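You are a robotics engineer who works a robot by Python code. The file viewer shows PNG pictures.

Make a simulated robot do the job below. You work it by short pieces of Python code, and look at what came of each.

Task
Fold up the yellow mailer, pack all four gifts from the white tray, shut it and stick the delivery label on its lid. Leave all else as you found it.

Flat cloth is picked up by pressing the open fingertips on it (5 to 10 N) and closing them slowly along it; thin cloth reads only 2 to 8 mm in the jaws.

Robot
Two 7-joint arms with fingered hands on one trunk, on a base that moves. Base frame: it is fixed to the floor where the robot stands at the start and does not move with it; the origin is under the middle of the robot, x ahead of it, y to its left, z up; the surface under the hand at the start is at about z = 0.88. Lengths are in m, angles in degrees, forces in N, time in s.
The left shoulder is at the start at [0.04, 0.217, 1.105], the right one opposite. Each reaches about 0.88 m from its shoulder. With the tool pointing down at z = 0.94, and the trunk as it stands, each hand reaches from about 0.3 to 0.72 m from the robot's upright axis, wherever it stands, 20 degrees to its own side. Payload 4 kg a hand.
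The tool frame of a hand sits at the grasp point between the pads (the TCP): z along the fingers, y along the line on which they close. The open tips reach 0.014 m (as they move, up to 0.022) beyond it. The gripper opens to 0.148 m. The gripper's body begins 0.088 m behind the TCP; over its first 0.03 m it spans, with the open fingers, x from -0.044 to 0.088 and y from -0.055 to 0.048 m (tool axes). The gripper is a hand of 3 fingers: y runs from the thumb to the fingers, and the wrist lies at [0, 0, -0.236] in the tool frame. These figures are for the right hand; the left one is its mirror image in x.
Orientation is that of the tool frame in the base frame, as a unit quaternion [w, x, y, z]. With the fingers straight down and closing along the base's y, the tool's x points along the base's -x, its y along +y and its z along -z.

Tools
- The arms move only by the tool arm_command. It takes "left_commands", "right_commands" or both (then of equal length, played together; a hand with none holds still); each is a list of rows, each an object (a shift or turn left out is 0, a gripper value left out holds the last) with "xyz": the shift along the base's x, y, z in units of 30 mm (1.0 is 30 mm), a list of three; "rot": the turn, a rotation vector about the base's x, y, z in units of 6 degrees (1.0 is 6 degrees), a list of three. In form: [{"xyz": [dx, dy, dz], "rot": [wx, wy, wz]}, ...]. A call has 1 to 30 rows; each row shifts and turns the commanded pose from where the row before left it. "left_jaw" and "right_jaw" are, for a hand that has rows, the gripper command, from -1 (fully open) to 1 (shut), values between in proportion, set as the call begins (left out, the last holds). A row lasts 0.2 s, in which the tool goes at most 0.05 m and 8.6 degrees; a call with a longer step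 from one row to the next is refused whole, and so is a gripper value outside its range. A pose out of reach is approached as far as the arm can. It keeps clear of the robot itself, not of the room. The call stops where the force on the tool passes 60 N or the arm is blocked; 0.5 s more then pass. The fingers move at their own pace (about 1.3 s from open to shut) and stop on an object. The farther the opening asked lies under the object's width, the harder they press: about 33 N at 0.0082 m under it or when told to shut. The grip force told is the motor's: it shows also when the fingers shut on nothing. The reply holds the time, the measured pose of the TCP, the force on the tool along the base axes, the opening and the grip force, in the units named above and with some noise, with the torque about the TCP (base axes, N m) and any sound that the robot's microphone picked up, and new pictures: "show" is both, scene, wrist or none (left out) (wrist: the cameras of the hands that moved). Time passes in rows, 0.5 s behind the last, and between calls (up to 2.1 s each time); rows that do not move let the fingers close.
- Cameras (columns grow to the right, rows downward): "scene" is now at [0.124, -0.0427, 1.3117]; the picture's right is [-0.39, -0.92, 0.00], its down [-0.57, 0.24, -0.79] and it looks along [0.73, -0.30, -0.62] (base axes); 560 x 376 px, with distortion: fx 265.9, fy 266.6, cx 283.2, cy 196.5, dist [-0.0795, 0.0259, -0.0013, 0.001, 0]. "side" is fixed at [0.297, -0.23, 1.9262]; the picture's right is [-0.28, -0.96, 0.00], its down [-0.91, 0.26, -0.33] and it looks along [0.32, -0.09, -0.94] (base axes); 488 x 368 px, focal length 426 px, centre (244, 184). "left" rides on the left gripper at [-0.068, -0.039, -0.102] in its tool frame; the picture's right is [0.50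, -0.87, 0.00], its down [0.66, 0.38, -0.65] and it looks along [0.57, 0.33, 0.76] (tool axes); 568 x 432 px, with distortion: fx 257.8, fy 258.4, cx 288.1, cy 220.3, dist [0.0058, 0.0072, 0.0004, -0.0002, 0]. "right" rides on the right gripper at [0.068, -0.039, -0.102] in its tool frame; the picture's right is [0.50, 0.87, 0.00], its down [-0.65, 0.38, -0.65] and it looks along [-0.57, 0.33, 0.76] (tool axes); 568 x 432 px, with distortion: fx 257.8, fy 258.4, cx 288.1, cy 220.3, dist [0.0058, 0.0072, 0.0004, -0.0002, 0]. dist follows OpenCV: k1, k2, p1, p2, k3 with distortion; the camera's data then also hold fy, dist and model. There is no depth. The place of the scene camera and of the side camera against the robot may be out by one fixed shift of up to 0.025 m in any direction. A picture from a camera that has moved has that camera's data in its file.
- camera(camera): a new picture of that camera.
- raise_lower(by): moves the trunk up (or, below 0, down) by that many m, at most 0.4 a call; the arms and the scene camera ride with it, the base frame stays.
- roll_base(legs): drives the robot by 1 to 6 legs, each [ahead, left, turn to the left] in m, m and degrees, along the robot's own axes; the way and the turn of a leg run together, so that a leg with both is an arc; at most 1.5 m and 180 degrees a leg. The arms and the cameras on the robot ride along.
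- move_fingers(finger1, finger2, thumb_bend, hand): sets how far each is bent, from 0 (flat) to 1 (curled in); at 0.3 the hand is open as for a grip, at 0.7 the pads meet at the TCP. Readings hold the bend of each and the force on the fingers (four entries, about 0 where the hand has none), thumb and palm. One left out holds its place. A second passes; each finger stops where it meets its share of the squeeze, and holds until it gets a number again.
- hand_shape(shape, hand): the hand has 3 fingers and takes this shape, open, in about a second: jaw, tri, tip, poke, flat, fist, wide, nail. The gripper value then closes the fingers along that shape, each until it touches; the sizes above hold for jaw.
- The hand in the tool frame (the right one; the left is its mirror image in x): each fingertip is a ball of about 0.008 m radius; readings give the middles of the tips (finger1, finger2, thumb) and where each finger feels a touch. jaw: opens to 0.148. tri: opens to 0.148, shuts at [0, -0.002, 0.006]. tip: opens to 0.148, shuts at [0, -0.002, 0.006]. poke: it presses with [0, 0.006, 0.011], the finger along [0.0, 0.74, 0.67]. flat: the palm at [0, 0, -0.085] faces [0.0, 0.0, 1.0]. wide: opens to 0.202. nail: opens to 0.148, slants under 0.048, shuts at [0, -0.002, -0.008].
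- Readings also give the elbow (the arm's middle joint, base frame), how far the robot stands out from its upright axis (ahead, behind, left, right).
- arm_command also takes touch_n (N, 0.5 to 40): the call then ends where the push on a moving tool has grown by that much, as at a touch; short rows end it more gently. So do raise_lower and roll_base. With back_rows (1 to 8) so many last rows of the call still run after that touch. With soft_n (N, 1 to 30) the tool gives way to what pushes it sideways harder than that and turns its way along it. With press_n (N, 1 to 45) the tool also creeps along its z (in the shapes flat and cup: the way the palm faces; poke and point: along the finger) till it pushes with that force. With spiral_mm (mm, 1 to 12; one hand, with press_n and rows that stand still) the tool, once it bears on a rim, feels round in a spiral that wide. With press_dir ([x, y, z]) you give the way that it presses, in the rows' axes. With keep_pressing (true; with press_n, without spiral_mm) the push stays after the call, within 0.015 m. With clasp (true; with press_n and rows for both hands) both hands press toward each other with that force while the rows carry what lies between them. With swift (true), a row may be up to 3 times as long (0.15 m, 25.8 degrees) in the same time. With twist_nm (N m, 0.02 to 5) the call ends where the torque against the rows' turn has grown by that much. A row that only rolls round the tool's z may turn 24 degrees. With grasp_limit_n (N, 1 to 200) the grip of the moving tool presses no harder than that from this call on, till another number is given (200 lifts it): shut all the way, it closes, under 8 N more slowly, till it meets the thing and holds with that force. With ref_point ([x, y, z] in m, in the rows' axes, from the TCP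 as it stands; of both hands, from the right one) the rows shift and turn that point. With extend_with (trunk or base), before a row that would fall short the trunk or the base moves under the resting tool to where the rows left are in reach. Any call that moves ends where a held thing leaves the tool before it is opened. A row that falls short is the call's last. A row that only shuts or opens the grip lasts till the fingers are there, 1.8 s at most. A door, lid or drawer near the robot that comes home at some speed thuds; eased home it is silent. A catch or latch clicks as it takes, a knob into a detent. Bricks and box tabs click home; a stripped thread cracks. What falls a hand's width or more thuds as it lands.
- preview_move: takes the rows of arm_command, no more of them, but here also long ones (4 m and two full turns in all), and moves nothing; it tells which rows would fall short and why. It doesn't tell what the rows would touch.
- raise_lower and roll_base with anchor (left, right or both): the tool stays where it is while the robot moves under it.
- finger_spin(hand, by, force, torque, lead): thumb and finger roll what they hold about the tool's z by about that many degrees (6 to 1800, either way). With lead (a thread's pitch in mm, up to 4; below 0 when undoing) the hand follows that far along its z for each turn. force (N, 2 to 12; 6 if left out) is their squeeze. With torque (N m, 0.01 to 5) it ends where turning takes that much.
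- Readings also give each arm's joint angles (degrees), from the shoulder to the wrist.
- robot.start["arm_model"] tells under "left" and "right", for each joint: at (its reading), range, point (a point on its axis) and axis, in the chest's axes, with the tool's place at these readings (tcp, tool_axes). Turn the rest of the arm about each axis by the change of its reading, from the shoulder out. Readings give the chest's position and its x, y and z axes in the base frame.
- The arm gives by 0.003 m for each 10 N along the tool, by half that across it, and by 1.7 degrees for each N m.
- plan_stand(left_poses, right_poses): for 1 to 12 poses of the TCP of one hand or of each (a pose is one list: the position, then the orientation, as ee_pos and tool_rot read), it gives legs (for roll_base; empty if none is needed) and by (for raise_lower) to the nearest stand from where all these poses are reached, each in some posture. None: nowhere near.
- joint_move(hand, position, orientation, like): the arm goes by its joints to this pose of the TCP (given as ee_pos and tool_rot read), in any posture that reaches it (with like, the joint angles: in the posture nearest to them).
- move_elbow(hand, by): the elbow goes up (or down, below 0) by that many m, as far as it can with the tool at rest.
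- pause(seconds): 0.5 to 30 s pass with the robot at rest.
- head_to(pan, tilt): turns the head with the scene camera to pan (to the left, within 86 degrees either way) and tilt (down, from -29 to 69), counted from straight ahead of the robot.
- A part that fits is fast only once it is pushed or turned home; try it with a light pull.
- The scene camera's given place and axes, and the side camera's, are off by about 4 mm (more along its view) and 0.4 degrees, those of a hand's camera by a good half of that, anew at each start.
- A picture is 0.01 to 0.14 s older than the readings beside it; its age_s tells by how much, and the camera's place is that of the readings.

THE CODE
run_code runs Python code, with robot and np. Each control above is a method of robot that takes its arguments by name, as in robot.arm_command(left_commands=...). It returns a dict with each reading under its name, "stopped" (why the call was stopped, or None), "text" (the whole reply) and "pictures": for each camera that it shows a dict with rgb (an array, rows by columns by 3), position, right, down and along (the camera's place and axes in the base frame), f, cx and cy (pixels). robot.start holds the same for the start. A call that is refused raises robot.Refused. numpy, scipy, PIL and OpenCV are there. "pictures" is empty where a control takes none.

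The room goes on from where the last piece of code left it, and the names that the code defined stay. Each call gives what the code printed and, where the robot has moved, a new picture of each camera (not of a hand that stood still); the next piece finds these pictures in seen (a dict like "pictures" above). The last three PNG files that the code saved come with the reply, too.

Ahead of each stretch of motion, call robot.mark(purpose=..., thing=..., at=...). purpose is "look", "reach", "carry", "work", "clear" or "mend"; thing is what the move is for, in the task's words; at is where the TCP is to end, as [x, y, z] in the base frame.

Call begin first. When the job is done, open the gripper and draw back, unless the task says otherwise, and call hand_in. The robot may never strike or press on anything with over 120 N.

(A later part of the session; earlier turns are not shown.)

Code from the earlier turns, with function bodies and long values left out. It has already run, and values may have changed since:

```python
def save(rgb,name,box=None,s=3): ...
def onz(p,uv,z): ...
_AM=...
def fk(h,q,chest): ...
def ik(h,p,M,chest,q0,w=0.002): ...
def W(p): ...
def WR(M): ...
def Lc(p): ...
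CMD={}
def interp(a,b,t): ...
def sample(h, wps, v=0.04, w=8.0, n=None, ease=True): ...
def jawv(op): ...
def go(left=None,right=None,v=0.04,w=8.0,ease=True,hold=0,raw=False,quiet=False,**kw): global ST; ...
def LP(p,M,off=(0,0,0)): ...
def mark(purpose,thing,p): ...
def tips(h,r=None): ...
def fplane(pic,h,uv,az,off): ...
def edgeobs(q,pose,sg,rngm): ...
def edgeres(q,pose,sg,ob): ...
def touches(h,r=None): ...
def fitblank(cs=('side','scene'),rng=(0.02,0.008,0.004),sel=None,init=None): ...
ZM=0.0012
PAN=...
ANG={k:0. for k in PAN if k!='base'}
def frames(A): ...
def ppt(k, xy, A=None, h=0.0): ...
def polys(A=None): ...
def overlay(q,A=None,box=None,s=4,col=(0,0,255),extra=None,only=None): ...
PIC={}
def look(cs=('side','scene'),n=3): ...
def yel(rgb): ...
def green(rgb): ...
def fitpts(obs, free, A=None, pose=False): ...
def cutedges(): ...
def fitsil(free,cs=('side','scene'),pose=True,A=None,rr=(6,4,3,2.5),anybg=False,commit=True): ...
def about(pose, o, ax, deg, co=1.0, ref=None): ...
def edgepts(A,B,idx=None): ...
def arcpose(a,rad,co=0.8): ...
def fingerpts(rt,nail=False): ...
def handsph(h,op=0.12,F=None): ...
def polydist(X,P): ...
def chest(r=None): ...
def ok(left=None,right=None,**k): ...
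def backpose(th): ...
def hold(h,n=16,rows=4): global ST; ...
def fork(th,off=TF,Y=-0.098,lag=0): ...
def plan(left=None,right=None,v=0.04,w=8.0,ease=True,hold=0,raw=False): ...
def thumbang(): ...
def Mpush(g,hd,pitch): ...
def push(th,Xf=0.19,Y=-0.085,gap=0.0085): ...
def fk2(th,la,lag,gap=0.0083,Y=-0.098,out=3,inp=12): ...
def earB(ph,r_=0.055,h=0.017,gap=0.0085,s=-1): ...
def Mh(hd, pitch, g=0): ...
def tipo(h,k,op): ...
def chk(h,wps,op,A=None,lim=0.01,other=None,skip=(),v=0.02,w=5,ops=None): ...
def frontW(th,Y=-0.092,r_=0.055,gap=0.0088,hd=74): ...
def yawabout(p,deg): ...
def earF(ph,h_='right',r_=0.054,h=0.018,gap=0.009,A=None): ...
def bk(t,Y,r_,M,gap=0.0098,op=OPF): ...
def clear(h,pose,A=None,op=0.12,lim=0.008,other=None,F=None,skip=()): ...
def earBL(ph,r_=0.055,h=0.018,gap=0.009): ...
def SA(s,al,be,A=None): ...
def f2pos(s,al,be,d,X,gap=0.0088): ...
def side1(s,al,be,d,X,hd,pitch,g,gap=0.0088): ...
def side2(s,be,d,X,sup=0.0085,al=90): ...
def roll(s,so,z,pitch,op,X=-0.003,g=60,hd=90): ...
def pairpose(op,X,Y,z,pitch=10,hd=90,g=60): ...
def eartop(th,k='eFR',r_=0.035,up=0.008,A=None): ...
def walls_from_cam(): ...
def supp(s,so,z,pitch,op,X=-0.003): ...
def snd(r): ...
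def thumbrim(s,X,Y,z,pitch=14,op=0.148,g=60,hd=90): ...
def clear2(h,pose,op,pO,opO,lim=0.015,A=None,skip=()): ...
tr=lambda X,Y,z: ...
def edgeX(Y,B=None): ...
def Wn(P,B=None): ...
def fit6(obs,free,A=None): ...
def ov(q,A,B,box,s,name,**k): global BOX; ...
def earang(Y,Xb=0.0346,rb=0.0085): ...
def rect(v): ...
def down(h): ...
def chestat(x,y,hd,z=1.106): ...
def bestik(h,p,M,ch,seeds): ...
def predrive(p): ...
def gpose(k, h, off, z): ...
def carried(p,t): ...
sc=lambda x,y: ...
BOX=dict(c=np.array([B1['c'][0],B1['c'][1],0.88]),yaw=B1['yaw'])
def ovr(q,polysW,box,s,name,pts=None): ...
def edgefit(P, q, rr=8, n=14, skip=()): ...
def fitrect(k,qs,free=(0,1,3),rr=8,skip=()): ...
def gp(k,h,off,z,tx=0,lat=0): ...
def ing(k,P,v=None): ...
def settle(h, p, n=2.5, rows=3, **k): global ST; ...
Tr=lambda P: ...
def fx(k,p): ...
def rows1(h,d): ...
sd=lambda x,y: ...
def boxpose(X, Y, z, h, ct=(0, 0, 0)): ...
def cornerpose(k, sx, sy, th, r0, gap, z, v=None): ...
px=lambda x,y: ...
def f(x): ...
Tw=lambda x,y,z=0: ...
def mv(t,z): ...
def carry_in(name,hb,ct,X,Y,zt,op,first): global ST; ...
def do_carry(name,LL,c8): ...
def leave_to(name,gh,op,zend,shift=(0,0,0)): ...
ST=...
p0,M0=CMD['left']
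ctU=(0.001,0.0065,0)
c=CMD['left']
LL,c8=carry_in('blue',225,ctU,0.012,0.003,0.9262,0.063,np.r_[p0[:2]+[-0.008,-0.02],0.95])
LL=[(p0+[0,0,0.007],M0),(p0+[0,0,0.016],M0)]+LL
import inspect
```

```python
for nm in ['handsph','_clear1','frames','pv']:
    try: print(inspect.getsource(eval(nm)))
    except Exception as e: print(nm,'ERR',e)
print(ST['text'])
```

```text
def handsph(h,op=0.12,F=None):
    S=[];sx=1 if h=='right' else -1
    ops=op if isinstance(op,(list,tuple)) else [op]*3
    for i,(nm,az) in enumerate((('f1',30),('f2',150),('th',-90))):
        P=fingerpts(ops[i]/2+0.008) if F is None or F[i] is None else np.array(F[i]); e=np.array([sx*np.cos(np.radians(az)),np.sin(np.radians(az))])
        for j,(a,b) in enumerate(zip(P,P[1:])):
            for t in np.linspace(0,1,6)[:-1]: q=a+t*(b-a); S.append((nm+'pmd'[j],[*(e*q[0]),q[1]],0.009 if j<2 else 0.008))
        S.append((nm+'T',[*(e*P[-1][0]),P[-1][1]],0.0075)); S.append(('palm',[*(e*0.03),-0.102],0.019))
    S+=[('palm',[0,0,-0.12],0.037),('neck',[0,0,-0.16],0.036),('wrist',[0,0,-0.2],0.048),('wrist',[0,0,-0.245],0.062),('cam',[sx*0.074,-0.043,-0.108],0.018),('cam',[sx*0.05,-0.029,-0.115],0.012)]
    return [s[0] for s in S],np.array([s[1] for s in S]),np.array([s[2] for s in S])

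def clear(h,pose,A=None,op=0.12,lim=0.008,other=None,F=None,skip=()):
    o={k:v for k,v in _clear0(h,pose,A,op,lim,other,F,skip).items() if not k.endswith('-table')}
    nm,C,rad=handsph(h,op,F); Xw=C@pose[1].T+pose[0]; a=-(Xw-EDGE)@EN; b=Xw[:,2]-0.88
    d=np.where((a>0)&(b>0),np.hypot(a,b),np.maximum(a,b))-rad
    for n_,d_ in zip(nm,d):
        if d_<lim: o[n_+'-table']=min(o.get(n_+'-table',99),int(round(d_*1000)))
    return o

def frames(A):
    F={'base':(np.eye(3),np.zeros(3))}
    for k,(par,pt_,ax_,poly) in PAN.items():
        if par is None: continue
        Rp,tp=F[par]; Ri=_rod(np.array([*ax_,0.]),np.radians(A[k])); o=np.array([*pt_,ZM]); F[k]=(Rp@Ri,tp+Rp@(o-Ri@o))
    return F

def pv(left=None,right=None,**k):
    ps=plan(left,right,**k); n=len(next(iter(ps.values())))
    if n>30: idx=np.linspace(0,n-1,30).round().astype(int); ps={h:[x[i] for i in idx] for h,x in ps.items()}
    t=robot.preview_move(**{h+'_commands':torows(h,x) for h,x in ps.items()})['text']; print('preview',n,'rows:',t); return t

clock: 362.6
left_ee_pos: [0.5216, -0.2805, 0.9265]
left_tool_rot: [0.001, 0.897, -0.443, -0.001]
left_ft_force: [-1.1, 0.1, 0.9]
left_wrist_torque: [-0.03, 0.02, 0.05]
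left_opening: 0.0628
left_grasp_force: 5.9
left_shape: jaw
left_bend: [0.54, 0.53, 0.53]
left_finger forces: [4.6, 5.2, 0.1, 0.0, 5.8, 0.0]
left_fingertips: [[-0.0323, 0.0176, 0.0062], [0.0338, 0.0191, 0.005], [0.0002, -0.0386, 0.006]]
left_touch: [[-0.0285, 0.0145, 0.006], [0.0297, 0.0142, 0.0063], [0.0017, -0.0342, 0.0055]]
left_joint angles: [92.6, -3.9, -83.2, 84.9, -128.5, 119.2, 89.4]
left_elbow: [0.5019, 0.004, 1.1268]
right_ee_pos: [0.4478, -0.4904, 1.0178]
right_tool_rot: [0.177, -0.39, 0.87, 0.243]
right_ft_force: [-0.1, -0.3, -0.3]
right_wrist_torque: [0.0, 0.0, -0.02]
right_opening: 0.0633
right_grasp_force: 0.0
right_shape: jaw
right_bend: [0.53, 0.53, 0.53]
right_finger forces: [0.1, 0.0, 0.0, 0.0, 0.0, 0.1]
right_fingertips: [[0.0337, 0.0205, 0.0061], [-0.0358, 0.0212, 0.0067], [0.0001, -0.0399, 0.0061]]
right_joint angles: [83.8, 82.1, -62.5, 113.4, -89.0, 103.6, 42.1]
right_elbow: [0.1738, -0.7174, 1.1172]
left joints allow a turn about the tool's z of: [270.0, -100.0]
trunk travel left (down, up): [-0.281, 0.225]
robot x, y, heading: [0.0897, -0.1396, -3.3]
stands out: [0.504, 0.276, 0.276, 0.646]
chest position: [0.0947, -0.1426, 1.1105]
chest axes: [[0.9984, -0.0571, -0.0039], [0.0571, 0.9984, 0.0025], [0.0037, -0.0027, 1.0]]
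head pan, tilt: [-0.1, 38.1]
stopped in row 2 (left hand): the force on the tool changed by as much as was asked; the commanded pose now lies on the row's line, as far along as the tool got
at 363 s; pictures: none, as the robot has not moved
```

```python
for op in (0.03,0.064,0.08): print(op,np.round(fingerpts(op/2+0.008),4).tolist())
print(_AM['left']['rng'],_AM['right']['rng'])
def fork(h,I,O,op,tau,lam,sI,Yt,gap=0.,A=None,hh=0.0092):
    # I on inner face at sI, O on outer face; gap widens both
    A=dict(A or ANG,tuck=tau,lid=lam); a,b=tipo(h,I,op),tipo(h,O,op); d=np.linalg.norm(a-b); H=hh+gap
    sO=sI+np.sqrt(d*d-4*H*H); pI=ppt('tuck',(0.2853+sI,Yt),A,H); pO=ppt('tuck',(0.2853+sO,Yt),A,-H)
    z=np.array([0,-np.sign(Yt),0.]); e=(pO-pI)/d; et=(b-a)/d
    M=np.c_[e,np.cross(z,e),z]@np.c_[et,np.cross([0,0,1.],et),[0,0,1.]].T
    return LP(pI,M,a),A,sO
for I,O in (('th','f1'),('th','f2')):
  for op,sI,Yt in ((0.03,0.016,0.085),(0.03,0.022,0.085),(0.03,0.022,0.09),(0.025,0.025,0.088)):
    print(I,O,op,sI,Yt)
    for tau,gap in ((0,0.006),(0,0),(60,0),(100,0),(115,0)):
        ps,A,sO=fork('left',I,O,op,tau,-3,sI,Yt,gap); print('   ',tau,gap,'sO %.3f'%sO,clear('left',ps,A,op,0.004))
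```

```text
0.03 [[0.035, -0.085], [0.0458, -0.0408], [0.0329, -0.0123], [0.023, 0.006]]
0.064 [[0.035, -0.085], [0.0516, -0.0426], [0.0453, -0.0137], [0.04, 0.006]]
0.08 [[0.035, -0.085], [0.0544, -0.0434], [0.0512, -0.0143], [0.048, 0.006]]
[[ -66.  170.]
 [ -23.  147.]
 [-147.  147.]
 [   2.  144.]
 [-164.  164.]
 [-164.  164.]
 [-172.  172.]] [[ -66.  170.]
 [ -23.  147.]
 [-147.  147.]
 [   2.  144.]
 [-164.  164.]
 [-164.  164.]
 [-172.  172.]]
th f1 0.03 0.016 0.085
    0 0.006 sO 0.042 {}
    0 0 sO 0.051 {'f1d-tuck': 0, 'f1T-tuck': 1, 'thd-tuck': 2, 'thT-tuck': 1}
    60 0 sO 0.051 {'f1d-tuck': 0, 'f1T-tuck': 1, 'thd-tuck': 2, 'thT-tuck': 1}
    100 0 sO 0.051 {'thm-lid': -2, 'thd-lid': -2, 'f1d-tuck': 0, 'f1T-tuck': 1, 'thd-tuck': 2, 'thT-tuck': 1, 'thp-dustL': -9, 'thm-dustL': -9, 'thd-dustL': -2}
    115 0 sO 0.051 {'thm-lid': -5, 'thd-lid': -7, 'thT-lid': 2, 'f1d-tuck': 0, 'f1T-tuck': 1, 'thd-tuck': 2, 'thT-tuck': 1, 'thp-dustL': -7, 'thm-dustL': -10, 'thd-dustL': -7}
th f1 0.03 0.022 0.085
    0 0.006 sO 0.048 {}
    0 0 sO 0.057 {'f1d-tuck': 0, 'f1T-tuck': 1, 'thd-tuck': 2, 'thT-tuck': 1}
    60 0 sO 0.057 {'f1d-tuck': 0, 'f1T-tuck': 1, 'thd-tuck': 2, 'thT-tuck': 1}
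    100 0 sO 0.057 {'thm-lid': 3, 'f1d-tuck': 0, 'f1T-tuck': 1, 'thd-tuck': 2, 'thT-tuck': 1, 'thp-dustL': -3, 'thm-dustL': -5}
    115 0 sO 0.057 {'thm-lid': -2, 'thd-lid': -1, 'f1d-tuck': 0, 'f1T-tuck': 1, 'thd-tuck': 2, 'thT-tuck': 1, 'thp-dustL': -9, 'thm-dustL': -9, 'thd-dustL': -1}
th f1 0.03 0.022 0.09
    0 0.006 sO 0.048 {}
    0 0 sO 0.057 {'f1d-tuck': 0, 'f1T-tuck': 1, 'thd-tuck': 2, 'thT-tuck': 1}
    60 0 sO 0.057 {'f1d-tuck': 0, 'f1T-tuck': 1, 'thd-tuck': 2, 'thT-tuck': 1}
    100 0 sO 0.057 {'f1d-tuck': 0, 'f1T-tuck': 1, 'thd-tuck': 2, 'thT-tuck': 1, 'thp-dustL': -3, 'thm-dustL': -5}
    115 0 sO 0.057 {'thm-lid': 2, 'thd-lid': 0, 'f1d-tuck': 0, 'f1T-tuck': 1, 'thd-tuck': 2, 'thT-tuck': 1, 'thp-dustL': -9, 'thm-dustL': -9, 'thd-dustL': -1}
th f1 0.025 0.025 0.088
    0 0.006 sO 0.043 {}
    0 0 sO 0.055 {'f1d-tuck': 0, 'f1T-tuck': 1, 'thd-tuck': 2, 'thT-tuck': 1}
    60 0 sO 0.055 {'f1d-tuck': 0, 'f1T-tuck': 1, 'thd-tuck': 2, 'thT-tuck': 1}
    100 0 sO 0.055 {'f1d-tuck': 0, 'f1T-tuck': 1, 'thd-tuck': 2, 'thT-tuck': 1, 'thp-dustL': 0, 'thm-dustL': -2}
    115 0 sO 0.055 {'thm-lid': 1, 'thd-lid': 1, 'f1d-tuck': 0, 'f1T-tuck': 1, 'thd-tuck': 2, 'thT-tuck': 1, 'thp-dustL': -9, 'thm-dustL': -9, 'thd-dustL': 1}
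th f2 0.03 0.016 0.085
    0 0.006 sO 0.042 {}
    0 0 sO 0.051 {'thm-lid': 1, 'thd-lid': 2, 'f2d-tuck': 2, 'f2T-tuck': 1, 'thm-tuck': 3, 'thd-tuck': 0, 'thT-tuck': 1, 'thm-dustL': 2}
    60 0 sO 0.051 {'thm-lid': -1, 'thd-lid': 1, 'f2d-tuck': 2, 'f2T-tuck': 1, 'thm-tuck': 3, 'thd-tuck': 0, 'thT-tuck': 1, 'thp-dustL': -1, 'thm-dustL': -6, 'thd-dustL': 1}
    100 0 sO 0.051 {'thm-lid': -4, 'thd-lid': -5, 'f2d-tuck': 2, 'f2T-tuck': 1, 'thm-tuck': 3, 'thd-tuck': 0, 'thT-tuck': 1, 'thp-dustL': 2, 'thm-dustL': -9, 'thd-dustL': -4}
    115 0 sO 0.051 {'thm-lid': -5, 'thd-lid': -7, 'thT-lid': 2, 'f2d-tuck': 2, 'f2T-tuck': 1, 'thm-tuck': 3, 'thd-tuck': 0, 'thT-tuck': 1, 'thm-dustL': -10, 'thd-dustL': -7}
th f2 0.03 0.022 0.085
    0 0.006 sO 0.048 {}
    0 0 sO 0.057 {'thm-lid': 4, 'f2d-tuck': 2, 'f2T-tuck': 1, 'thm-tuck': 3, 'thd-tuck': 0, 'thT-tuck': 1}
    60 0 sO 0.057 {'thm-lid': 4, 'f2d-tuck': 2, 'f2T-tuck': 1, 'thm-tuck': 3, 'thd-tuck': 0, 'thT-tuck': 1, 'thp-dustL': 3, 'thm-dustL': -1}
    100 0 sO 0.057 {'thm-lid': -1, 'thd-lid': 1, 'f2d-tuck': 2, 'f2T-tuck': 1, 'thm-tuck': 3, 'thd-tuck': 0, 'thT-tuck': 1, 'thp-dustL': 0, 'thm-dustL': -6, 'thd-dustL': 1}
    115 0 sO 0.057 {'thm-lid': -3, 'thd-lid': -2, 'f2d-tuck': 2, 'f2T-tuck': 1, 'thm-tuck': 3, 'thd-tuck': 0, 'thT-tuck': 1, 'thp-dustL': 0, 'thm-dustL': -8, 'thd-dustL': -2}
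th f2 0.03 0.022 0.09
    0 0.006 sO 0.048 {}
    0 0 sO 0.057 {'f2d-tuck': 2, 'f2T-tuck': 1, 'thd-tuck': 0, 'thT-tuck': 1}
    60 0 sO 0.057 {'f2d-tuck': 2, 'f2T-tuck': 1, 'thd-tuck': 0, 'thT-tuck': 1, 'thm-dustL': 0}
    100 0 sO 0.057 {'thm-lid': 3, 'thd-lid': 2, 'f2d-tuck': 2, 'f2T-tuck': 1, 'thd-tuck': 0, 'thT-tuck': 1, 'thp-dustL': 1, 'thm-dustL': -5, 'thd-dustL': 1}
    115 0 sO 0.057 {'thm-lid': 1, 'thd-lid': 0, 'f2d-tuck': 2, 'f2T-tuck': 1, 'thd-tuck': 0, 'thT-tuck': 1, 'thp-dustL': 2, 'thm-dustL': -7, 'thd-dustL': -2}
th f2 0.025 0.025 0.088
    0 0.006 sO 0.043 {}
    0 0 sO 0.055 {'f2d-tuck': 2, 'f2T-tuck': 1, 'thd-tuck': 0, 'thT-tuck': 1}
    60 0 sO 0.055 {'f2d-tuck': 2, 'f2T-tuck': 1, 'thd-tuck': 0, 'thT-tuck': 1, 'thm-dustL': 0}
    100 0 sO 0.055 {'thm-lid': 3, 'thd-lid': 4, 'f2d-tuck': 2, 'f2T-tuck': 1, 'thd-tuck': 0, 'thT-tuck': 1, 'thp-dustL': -1, 'thm-dustL': -5, 'thd-dustL': 4}
    115 0 sO 0.055 {'thm-lid': 0, 'thd-lid': 0, 'f2d-tuck': 2, 'f2T-tuck': 1, 'thd-tuck': 0, 'thT-tuck': 1, 'thp-dustL': -1, 'thm-dustL': -8, 'thd-dustL': 0}
at 363 s; pictures: none, as the robot has not moved
```

```python
from scipy.optimize import brentq
def fork(h,I,O,op,tau,lam,sI,Yt,gap=0.,tilt=0.,pitch=0.,A=None,hh=0.0092,dY=0.):
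    A=dict(A or ANG,tuck=tau,lid=lam); a,b=tipo(h,I,op),tipo(h,O,op); d=np.linalg.norm(a-b); H=hh+gap; sg=np.sign(Yt)
    pI=ppt('tuck',(0.2853+sI,Yt+sg*dY),A,H); Rt=frames(A)['tuck'][0]; s_,n_=Rt[:,0],Rt[:,2]
    t,p=np.radians(tilt),np.radians(pitch); z=np.array([np.sin(t)*np.cos(p),-sg*np.cos(t)*np.cos(p),-np.sin(p)])
    e1=s_-z*(s_@z); e1/=np.linalg.norm(e1); e2=np.cross(z,e1)
    th=brentq(lambda x:d*(np.cos(x)*e1+np.sin(x)*e2)@n_+2*H,-1.5,1.5); e=np.cos(th)*e1+np.sin(th)*e2; et=(b-a)/d
    M=np.c_[e,np.cross(z,e),z]@np.c_[et,np.cross([0,0,1.],et),[0,0,1.]].T
    return LP(pI,M,a),A,(sI+d*e@s_,pI[1]+d*e[1])
ch=chest()
for I,O in (('th','f1'),('f1','f2'),('f2','th')):
    print(I,O); q=np.array([60,40,-60,90,-90,60,0.])
    for tau,gap,tilt,sI in ((0,0.006,0,0.016),(0,0,0,0.016),(30,0,3,0.016),(60,0,10,0.017),(90,0,20,0.019),(115,0,27,0.021)):
        ps,A,sO=fork('left',I,O,0.03,tau,-3,sI,0.085,gap,tilt,10); q,e,a=ik('left',*ps,ch,q)
        print('   ',tau,gap,np.round(sO,3),clear('left',ps,A,0.03,0.004),q.round().tolist(),'%.3f'%e,fk('left',q,ch)[2][3].round(2))
```

```text
th f1
    0 0.006 [0.041 0.081] {} [69.0, 24.0, -43.0, 87.0, -82.0, 74.0, -158.0] 0.000 [0.48 0.19 1.01]
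    0 0 [0.051 0.079] {'f1m-tuck': 4, 'f1d-tuck': 0, 'f1T-tuck': 1, 'thd-tuck': 2, 'thT-tuck': 1} [67.0, 23.0, -39.0, 92.0, -90.0, 73.0, -170.0] 0.007 [0.47 0.18 1.  ]
    30 0 [0.051 0.078] {'f1d-tuck': 0, 'f1T-tuck': 1, 'thd-tuck': 2, 'thT-tuck': 1} [76.0, 35.0, -58.0, 109.0, -90.0, 44.0, -170.0] 0.018 [0.46 0.24 1.05]
    60 0 [0.051 0.076] {'f1d-tuck': 0, 'f1T-tuck': 1, 'thd-tuck': 2, 'thT-tuck': 1} [106.0, 41.0, -103.0, 118.0, -90.0, 1.0, -170.0] 0.014 [0.44 0.27 1.18]
    90 0 [0.051 0.07 ] {'f1d-tuck': 1, 'f1T-tuck': 1, 'thd-tuck': 1, 'thT-tuck': 1} [108.0, 41.0, -107.0, 118.0, -117.0, -1.0, -170.0] 0.000 [0.44 0.27 1.19]
    115 0 [0.051 0.066] {'f1d-tuck': 1, 'f1T-tuck': 1, 'thd-tuck': 1, 'thT-tuck': 1} [97.0, 42.0, -94.0, 125.0, -153.0, 19.0, -170.0] 0.000 [0.44 0.28 1.14]
f1 f2
    0 0.006 [0.041 0.081] {} [76.0, 30.0, -58.0, 87.0, -65.0, 63.0, 78.0] 0.000 [0.48 0.21 1.05]
    0 0 [0.051 0.079] {'f1d-tuck': 2, 'f1T-tuck': 1, 'f2m-tuck': 4, 'f2d-tuck': 0, 'f2T-tuck': 1} [76.0, 28.0, -56.0, 86.0, -68.0, 65.0, 56.0] 0.000 [0.48 0.21 1.05]
    30 0 [0.051 0.078] {'f1d-tuck': 2, 'f1T-tuck': 1, 'f2d-tuck': 0, 'f2T-tuck': 1} [74.0, 30.0, -53.0, 94.0, -73.0, 61.0, 36.0] 0.000 [0.47 0.22 1.04]
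    60 0 [0.051 0.076] {'f1d-tuck': 2, 'f1T-tuck': 1, 'f2d-tuck': 0, 'f2T-tuck': 1} [71.0, 34.0, -53.0, 106.0, -83.0, 51.0, 24.0] 0.000 [0.46 0.24 1.03]
    90 0 [0.051 0.07 ] {'f1d-tuck': 1, 'f1T-tuck': 1, 'f2d-tuck': 1, 'f2T-tuck': 1} [70.0, 37.0, -55.0, 118.0, -107.0, 43.0, 24.0] 0.000 [0.45 0.25 1.02]
    115 0 [0.051 0.066] {'f1d-tuck': 1, 'f1T-tuck': 1, 'f2d-tuck': 1, 'f2T-tuck': 1} [69.0, 37.0, -58.0, 125.0, -129.0, 44.0, 22.0] 0.000 [0.45 0.25 1.02]
f2 th
    0 0.006 [0.041 0.081] {} [71.0, 26.0, -47.0, 87.0, -77.0, 71.0, -39.0] 0.000 [0.48 0.19 1.02]
    0 0 [0.051 0.079] {'f2d-tuck': 2, 'f2T-tuck': 1, 'thm-tuck': 4, 'thd-tuck': 0, 'thT-tuck': 1} [71.0, 25.0, -46.0, 86.0, -79.0, 72.0, -61.0] 0.000 [0.48 0.19 1.02]
    30 0 [0.051 0.078] {'f2d-tuck': 2, 'f2T-tuck': 1, 'thd-tuck': 0, 'thT-tuck': 1} [69.0, 27.0, -44.0, 94.0, -83.0, 68.0, -82.0] 0.000 [0.47 0.2  1.01]
    60 0 [0.051 0.076] {'f2d-tuck': 2, 'f2T-tuck': 1, 'thd-tuck': 0, 'thT-tuck': 1} [66.0, 30.0, -44.0, 106.0, -92.0, 59.0, -96.0] 0.000 [0.46 0.22 1.  ]
    90 0 [0.051 0.07 ] {'f2d-tuck': 1, 'f2T-tuck': 1, 'thd-tuck': 1, 'thT-tuck': 1} [65.0, 33.0, -47.0, 118.0, -111.0, 51.0, -100.0] 0.000 [0.45 0.24 0.99]
    115 0 [0.051 0.066] {'f2d-tuck': 1, 'f2T-tuck': 1, 'thd-tuck': 1, 'thT-tuck': 1} [64.0, 34.0, -51.0, 125.0, -130.0, 50.0, -104.0] 0.000 [0.45 0.24 0.99]
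at 363 s; pictures: none, as the robot has not moved
```

```python
look(['right','left'],2)
overlay(PIC['right'],ANG,None,2,only=['front','rimR','rimL','lid','dustR','back','outR']).save('a.png')
for X in (-0.02,):
  for pt in (45,55,65):
    ps=LP((X,-0.112,0.080),Mh(90,pt,60),tipo('right','f2',0.064)); print(pt,clear('right',ps,dict(ANG,lid=18,tuck=115),0.064,0.02),ik('right',*ps,ch,ST['right_joint angles'])[0].round())
```

```text
45 {'f2d-eFR': 12, 'f2T-eFR': 10, 'f2d-outR': 5, 'f2T-outR': 3, 'f2d-rimR': 5, 'f2T-rimR': 2, 'f2d-innR': 7, 'f2T-innR': 3} [ 69.  79. -67. 116. -79.  78.  42.]
55 {'f2d-eFR': 12, 'f2T-eFR': 10, 'f2d-outR': 6, 'f2T-outR': 3, 'f2d-rimR': 6, 'f2T-rimR': 2, 'f2d-innR': 7, 'f2T-innR': 3} [ 74.  76. -66. 118. -91.  88.  49.]
65 {'f2d-eFR': 13, 'f2T-eFR': 10, 'f2d-outR': 6, 'f2T-outR': 3, 'f2d-rimR': 6, 'f2T-rimR': 2, 'f2d-innR': 7, 'f2T-innR': 3} [  80.   71.  -68.  120. -102.   99.   54.]
at 363 s; pictures: a.png
```

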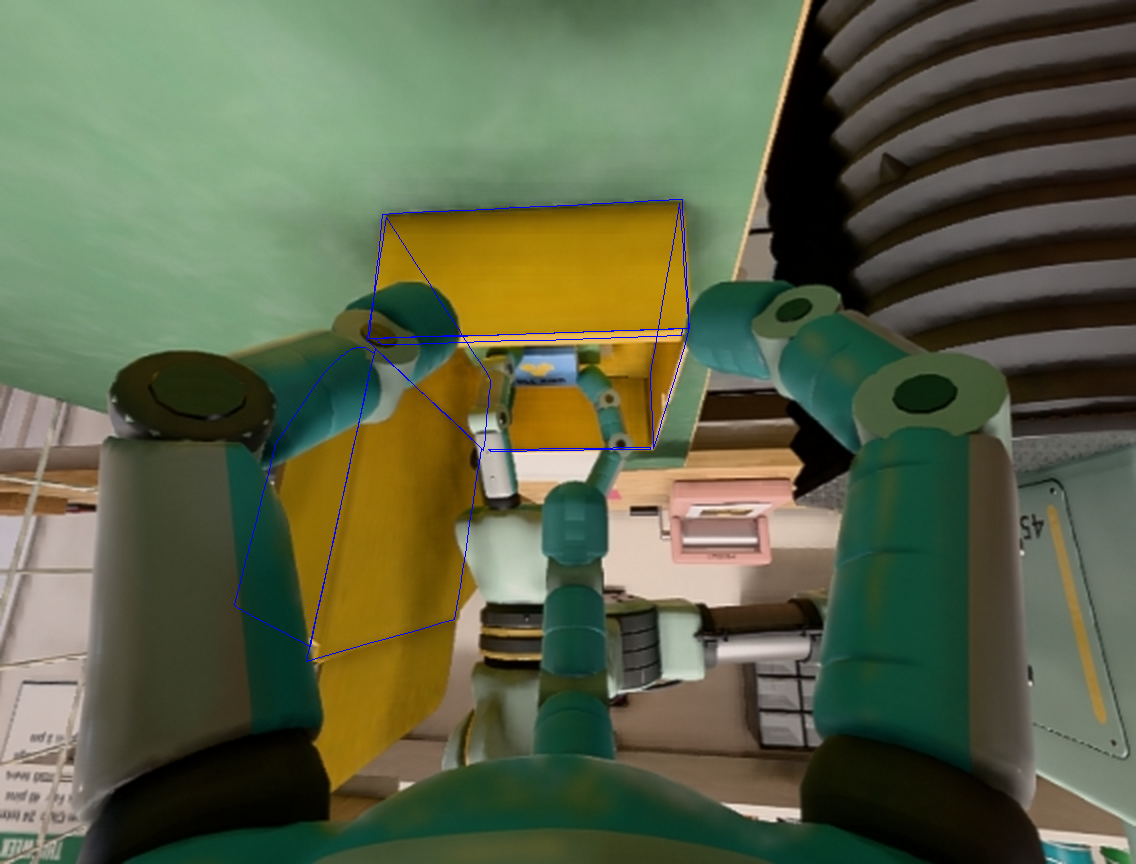

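```python
print(polys()['rimR'].round(4))
p0,M0=CMD['left']
FK=lambda tau,gap=0,tilt=0,sI=0.016,dY=0,lam=-3:fork('left','f1','f2',0.03,tau,lam,sI,0.085,gap,tilt,10,dY=dY)[0]
pre=FK(0,0.0065,0,0.016,dY=0.04)
mid=lambda t:interp((p0,M0),pre,t)[1]
u0=(p0+[0,0,0.001],M0); u1=(p0+[0,0,0.005],M0); u2=(np.r_[p0[:2],0.975],M0); u3=(W((0.0,0.045,0.14)),mid(0.2))
u4=(W((0.015,0.115,0.2)),mid(0.65)); u5=(pre[0]+WR(np.eye(3))@[-0.02,0.012,0],mid(0.95))
chk('left',[u1,u2,u3],0.08,ANG,lim=0.012,skip=('base',))
c=CMD['left']; CMD['left']=u1; L1=[u0,u1]+sample('left',[u2,u3],v=0.03); CMD['left']=u3; chk('left',[u4,u5,pre],0.08,ANG,lim=0.015,ops=lambda t:max(0.03,0.08-0.12*t)); CMD['left']=c
RH=lambda z,dY=0:LP((-0.02,-0.1125+dY,z),Mh(90,58,60),tipo('right','f2',0.064))
print(len(L1)); R1=sample('right',[RH(0.105,-0.004)],n=len(L1)); chk('right',[RH(0.105,-0.004)],0.064,ANG)
print(clear2('left',u3,0.08,R1[-1],0.064))
ok(left=L1,right=R1,raw=True)
mark('clear','blue gift in the yellow mailer',u3[0])
r=go(left=L1,right=R1,raw=True,left_jaw=jawv(0.08))
```

```text
[[-0.0715 -0.115   0.0692]
 [ 0.0715 -0.115   0.0692]
 [ 0.0715 -0.108   0.0692]
 [-0.0715 -0.108   0.0692]]
left 6 steps; near: {}
left 14 steps; near: {'thm-dustL': (8, 10), 'thd-dustL': (5, 11), 'thT-dustL': (6, 11)}
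7
right 4 steps; near: {}
{'f2T-other f2d': 112}
preview 7 rows: every row is in reach
left fingertips at the last pose, as now bent (base frame): [[0.476, -0.229, 1.013], [0.519, -0.279, 1.026], [0.541, -0.219, 1.006]]
right fingertips at the last pose, as now bent (base frame): [[0.429, -0.444, 0.953], [0.471, -0.399, 0.985], [0.498, -0.454, 0.953]]
t 364.6 stopped: None
  left L [0.002  0.0468 0.1418] err [2.2 1.5 1.8] 0.4deg F [0.1, -0.5, -0.5] ff [0.1, 0.0, 0.0, 0.1, 0.0, 0.1] op 0.0794 q [94, 9, -68, 96, -121, 119, 93]
  right L [-0.0195 -0.1526  0.0892] err [0.6 0.9 0.3] 0.2deg F [0.6, 0.8, -0.4] ff [0.0, 0.1, 0.0, 0.1, 0.0, 0.0] op 0.0633 q [79, 74, -64, 118, -94, 97, 50]
  > left joints allow a turn about the tool's z of: [270.0, -100.0]
  > right joints allow a turn about the tool's z of: [120.0, -220.0]
at 365 s; pictures: scene, right, left, side
```

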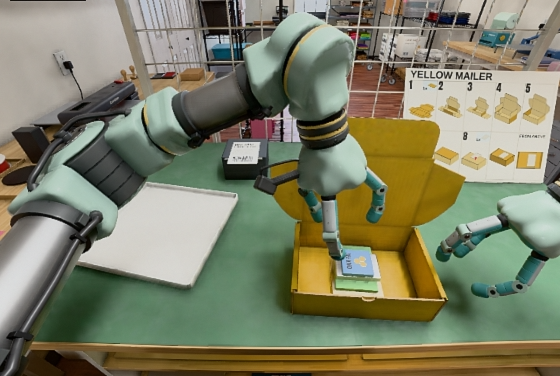

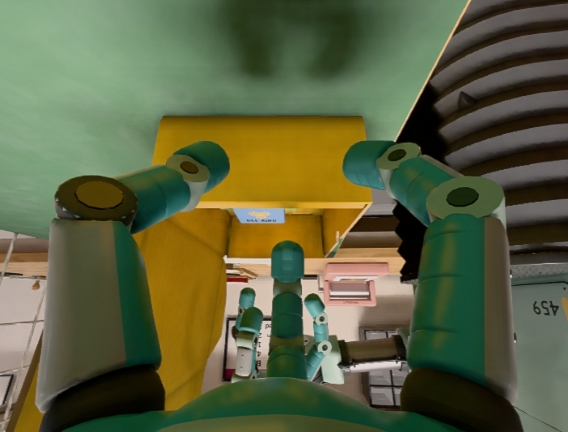

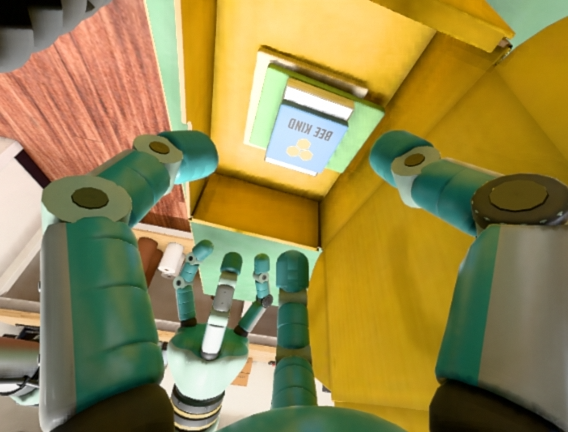

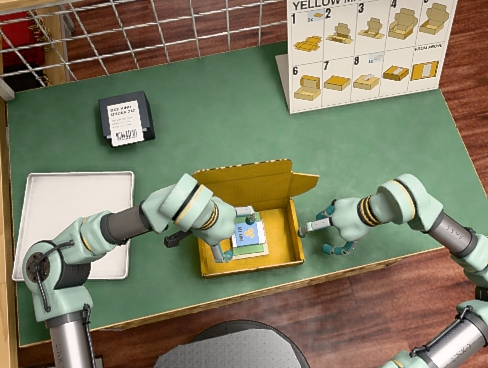

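```python
look(['right','left','side','scene'],2)
overlay(PIC['right'],ANG,(130,90,400,300),4,only=['front','rimR','rimL','lid','dustR','back','outR']).save('a.png')
overlay(PIC['left'],ANG,(150,0,568,432),2.2,only=['front','rimR','rimL','lid','dustR','dustL','back','tuck']).save('b.png')
overlay(PIC['side'],ANG,(150,140,370,290),5,only=['front','rimR','rimL','lid','dustR','dustL','back','tuck']).save('c.png')
print(Lc(tips('right')).round(4))
```

```text
[[-0.0542 -0.1653  0.074 ]
 [-0.0198 -0.1138  0.1056]
 [ 0.0149 -0.1665  0.0734]]
at 365 s; pictures: a.png, b.png, c.png
```

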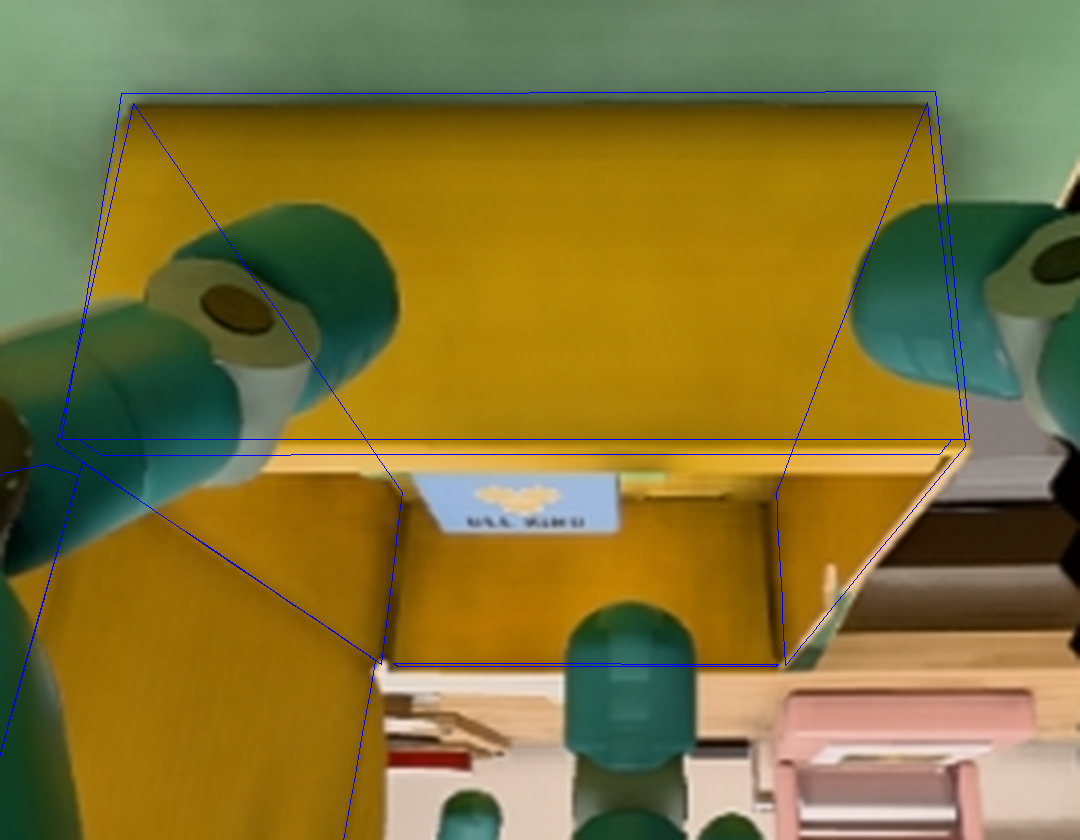

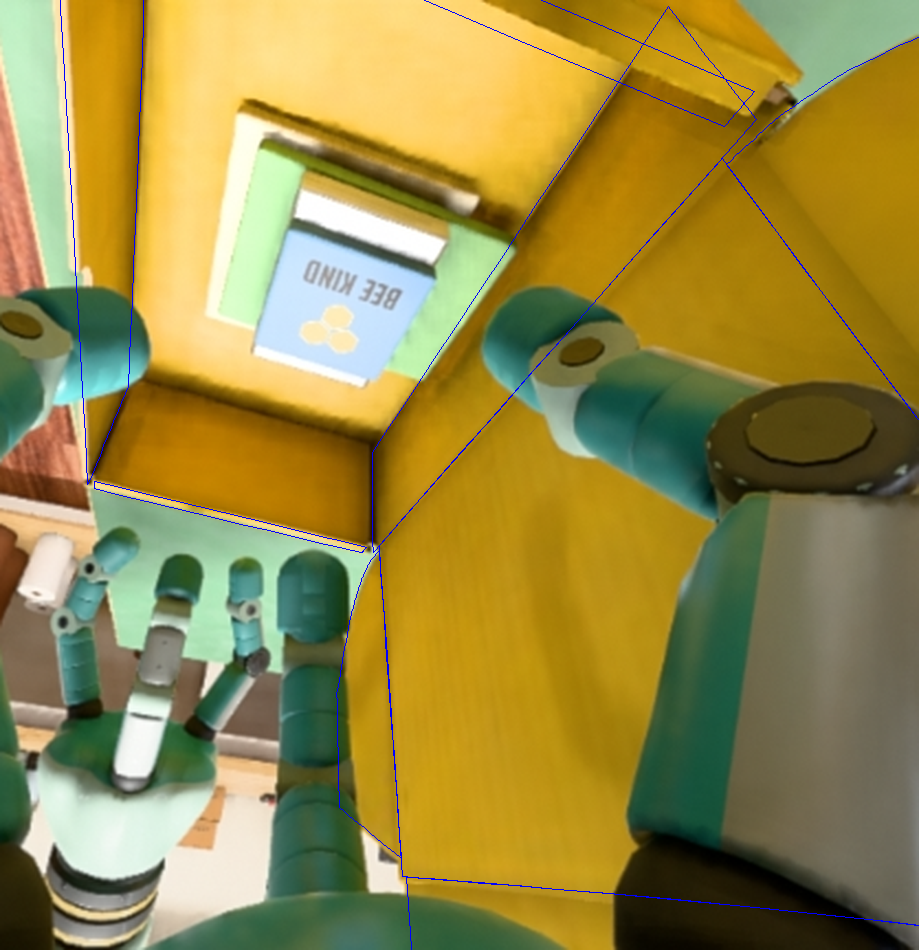

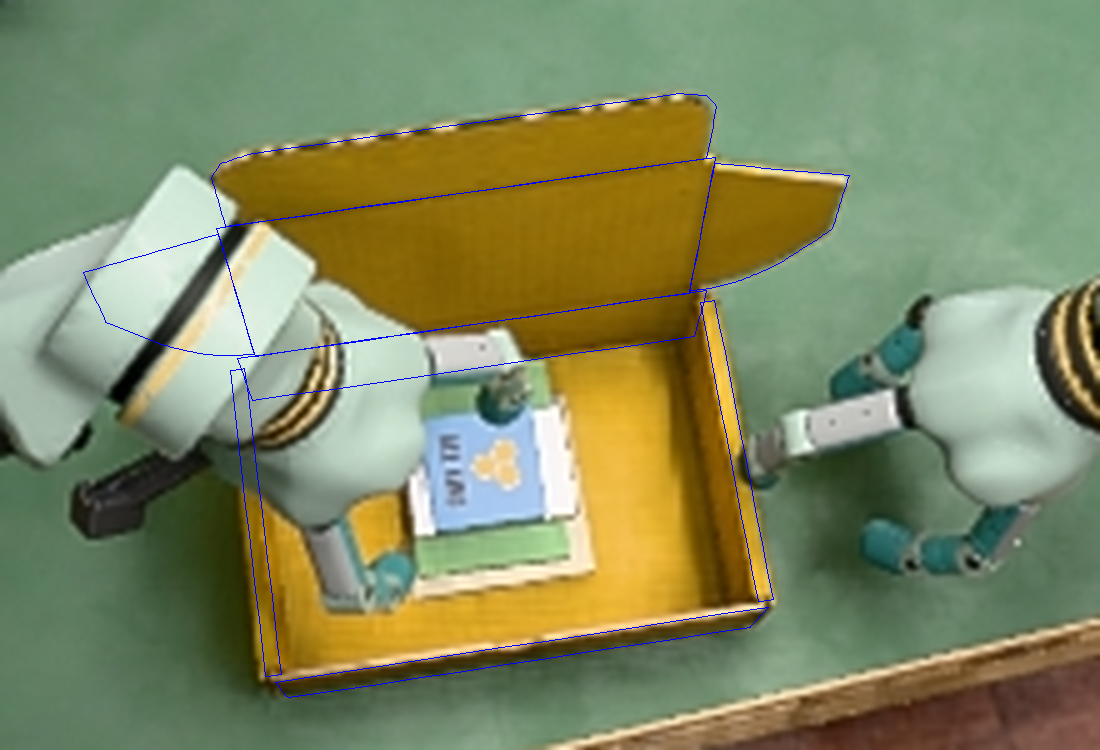

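```python
def px(c,uv,org,s,z): return Lc(onz(PIC[c],np.array(uv)/s+np.array(org)-0.5,0.88+z)).round(4)
for uv,z in (((135,104),0.001),((928,102),0.001),((530,103),0.001),((530,442),0.0704),((530,473),0.0704),((968,448),0.069),((600,672),0.0704)): print('R',uv,px('right',uv,(130,90),4,z))
for uv,z in (((800,77),0.0704),((720,22),0.0704),((737,115),0.0704),((600,55),0.0704),((480,0),0.0704),((200,516),0.0704),((200,507),0.0704),((90,483),0.069),((66,100),0.069),((372,448),0.0024),((405,877),ppt('lid',(0.2853,-0.1038))[2])): print('L',uv,px('left',uv,(150,0),2.2,z))
print(ppt('lid',(0.2853,-0.1038)),ppt('lid',(0.1415,-0.1038)))
```

```text
R (135, 104) [[ 0.0736 -0.1119  0.001 ]]
R (928, 102) [[-0.0739 -0.112   0.001 ]]
R (530, 103) [[-0.     -0.1121  0.001 ]]
R (530, 442) [[-0.0028 -0.117   0.0704]]
R (530, 473) [[-0.0012 -0.1023  0.0704]]
R (968, 448) [[-0.0755 -0.1107  0.069 ]]
R (600, 672) [[-0.0048  0.1213  0.0704]]
L (800, 77) [[0.0768 0.121  0.0704]]
L (720, 22) [[0.0545 0.1235 0.0704]]
L (737, 115) [[0.0713 0.112  0.0704]]
L (600, 55) [[0.0367 0.1123 0.0704]]
L (480, 0) [[0.0087 0.1128 0.0704]]
L (200, 516) [[-0.0177 -0.1148  0.0704]]
L (200, 507) [[-0.0189 -0.1059  0.0704]]
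L (90, 483) [[-0.0736 -0.1107  0.069 ]]
L (66, 100) [[-0.0747  0.0654  0.069 ]]
L (372, 448) [[ 0.0712 -0.1066  0.0024]]
L (405, 877) [[ 0.0935 -0.1053  0.2119]]
[ 0.0918 -0.1038  0.2119] [ 0.0769 -0.1038  0.0689]
at 365 s; pictures: none, as the robot has not moved
```

```python
u4=(W((0.0,0.11,0.21)),mid(0.65)); u5=(pre[0]+WR(np.eye(3))@[-0.025,0.012,0.003],mid(0.95))
chk('left',[u4,u5,pre],0.08,ANG,lim=0.015,ops=lambda t:max(0.03,0.08-0.12*t))
L2=sample('left',[u4,u5,pre],v=0.035,w=8); R2=sample('right',[RH(0.083,-0.0015)],n=min(5,len(L2))); R2+=[R2[-1]]*(len(L2)-len(R2))
ok(left=L2,right=R2,raw=True)
mark('reach','tuck flap of the yellow mailer',pre[0])
r=go(left=L2,right=R2,raw=True,left_jaw=jawv(0.03),grasp_limit_n=30)
print(Lc(tips('right')).round(4)); print(Lc(tips('left')).round(4))
```

```text
left 14 steps; near: {'thm-dustL': (12, 11), 'thd-dustL': (10, 12), 'thT-dustL': (10, 12)}
preview 10 rows: every row is in reach
left fingertips at the last pose, as now bent (base frame): [[0.575, -0.169, 1.109], [0.643, -0.185, 1.152], [0.648, -0.172, 1.071]]
right fingertips at the last pose, as now bent (base frame): [[0.43, -0.442, 0.931], [0.471, -0.396, 0.963], [0.498, -0.452, 0.931]]
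t 367.1 stopped: None
  left L [0.1021 0.1315 0.2313] err [ 2.   0.5 -0.2] 0.5deg F [-0.3, -0.5, 0.7] ff [0.0, 0.0, 0.0, 0.0, 0.0, 0.1] op 0.0306 q [63, 19, -25, 87, -99, 94, 80]
  right L [-0.0191 -0.1504  0.0664] err [ 1.   0.6 -0.5] 0.2deg F [-0.9, 0.3, 0.2] ff [0.0, 0.0, 0.0, 0.1, 0.0, 0.0] op 0.0633 q [76, 75, -65, 119, -94, 93, 51]
  > left joints allow a turn about the tool's z of: [250.0, -90.0]
  > right joints allow a turn about the tool's z of: [120.0, -220.0]
[[-0.0538 -0.1631  0.0512]
 [-0.0194 -0.1116  0.0828]
 [ 0.0153 -0.1643  0.0506]]
[[0.0788 0.1257 0.2289]
 [0.112  0.1229 0.2495]
 [0.1147 0.1291 0.2109]]
at 367 s; pictures: scene, right, left, side
```

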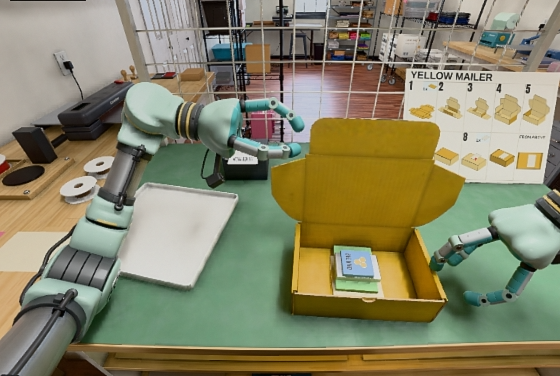

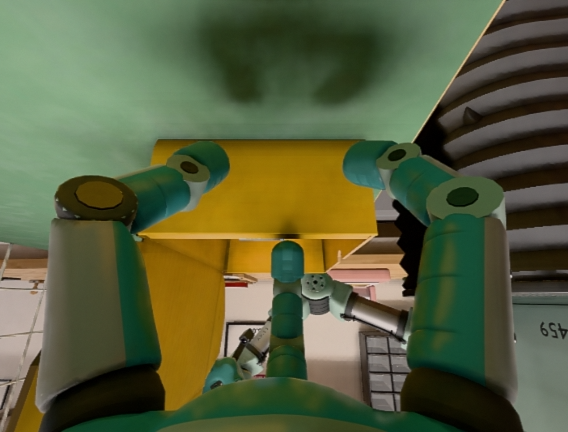

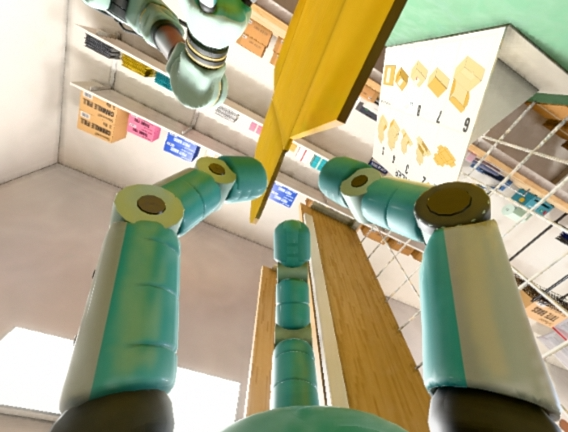

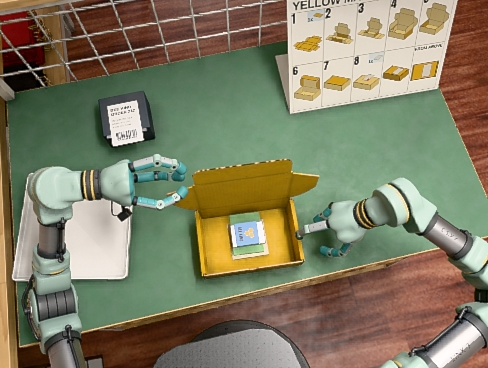

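```python
mark('work','yellow mailer (hold it down)',CMD['right'][0]-[0,0,0.003])
r=hold('right',15,6)
print(Lc(tips('right')).round(4),touches('right'))
look(['right','left','side','scene'],2)
overlay(PIC['left'],ANG,(180,0,450,270),3.5,only=['lid','dustR','dustL','tuck']).save('a.png')
overlay(PIC['side'],ANG,(150,140,370,290),5,only=['front','rimR','rimL','lid','dustR','dustL','back','tuck']).save('b.png')
save(PIC['right']['rgb'],'c.png',(130,90,400,300),4)
```

```text
t 368.9 stopped: None
  right L [-0.0205 -0.1523  0.0586] err [0. 0. 0.] 0.0deg F [-1.1, -3.3, 14.9] ff [0.1, 14.9, 0.1, 0.1, 0.1, 0.0] op 0.0648 q [74, 76, -65, 119, -93, 90, 50]
  > left_mean force: [-0.24, 0.12, 0.2]
  > right_mean force: [-0.83, -2.65, 10.06]
  > right_still pressing with: 15
  > right_touch: [-, [-0.0368, 0.0228, 0.0145], -]
  > right joints allow a turn about the tool's z of: [120.0, -220.0]
[[-0.055  -0.1646  0.0428]
 [-0.0206 -0.1126  0.0777]
 [ 0.0141 -0.1658  0.0428]] [(1, [-0.0217, -0.1082, 0.0703], [0.0009, 0.0008, 0.0086])]
at 369 s; pictures: scene, right, side, a.png, b.png, c.png
```

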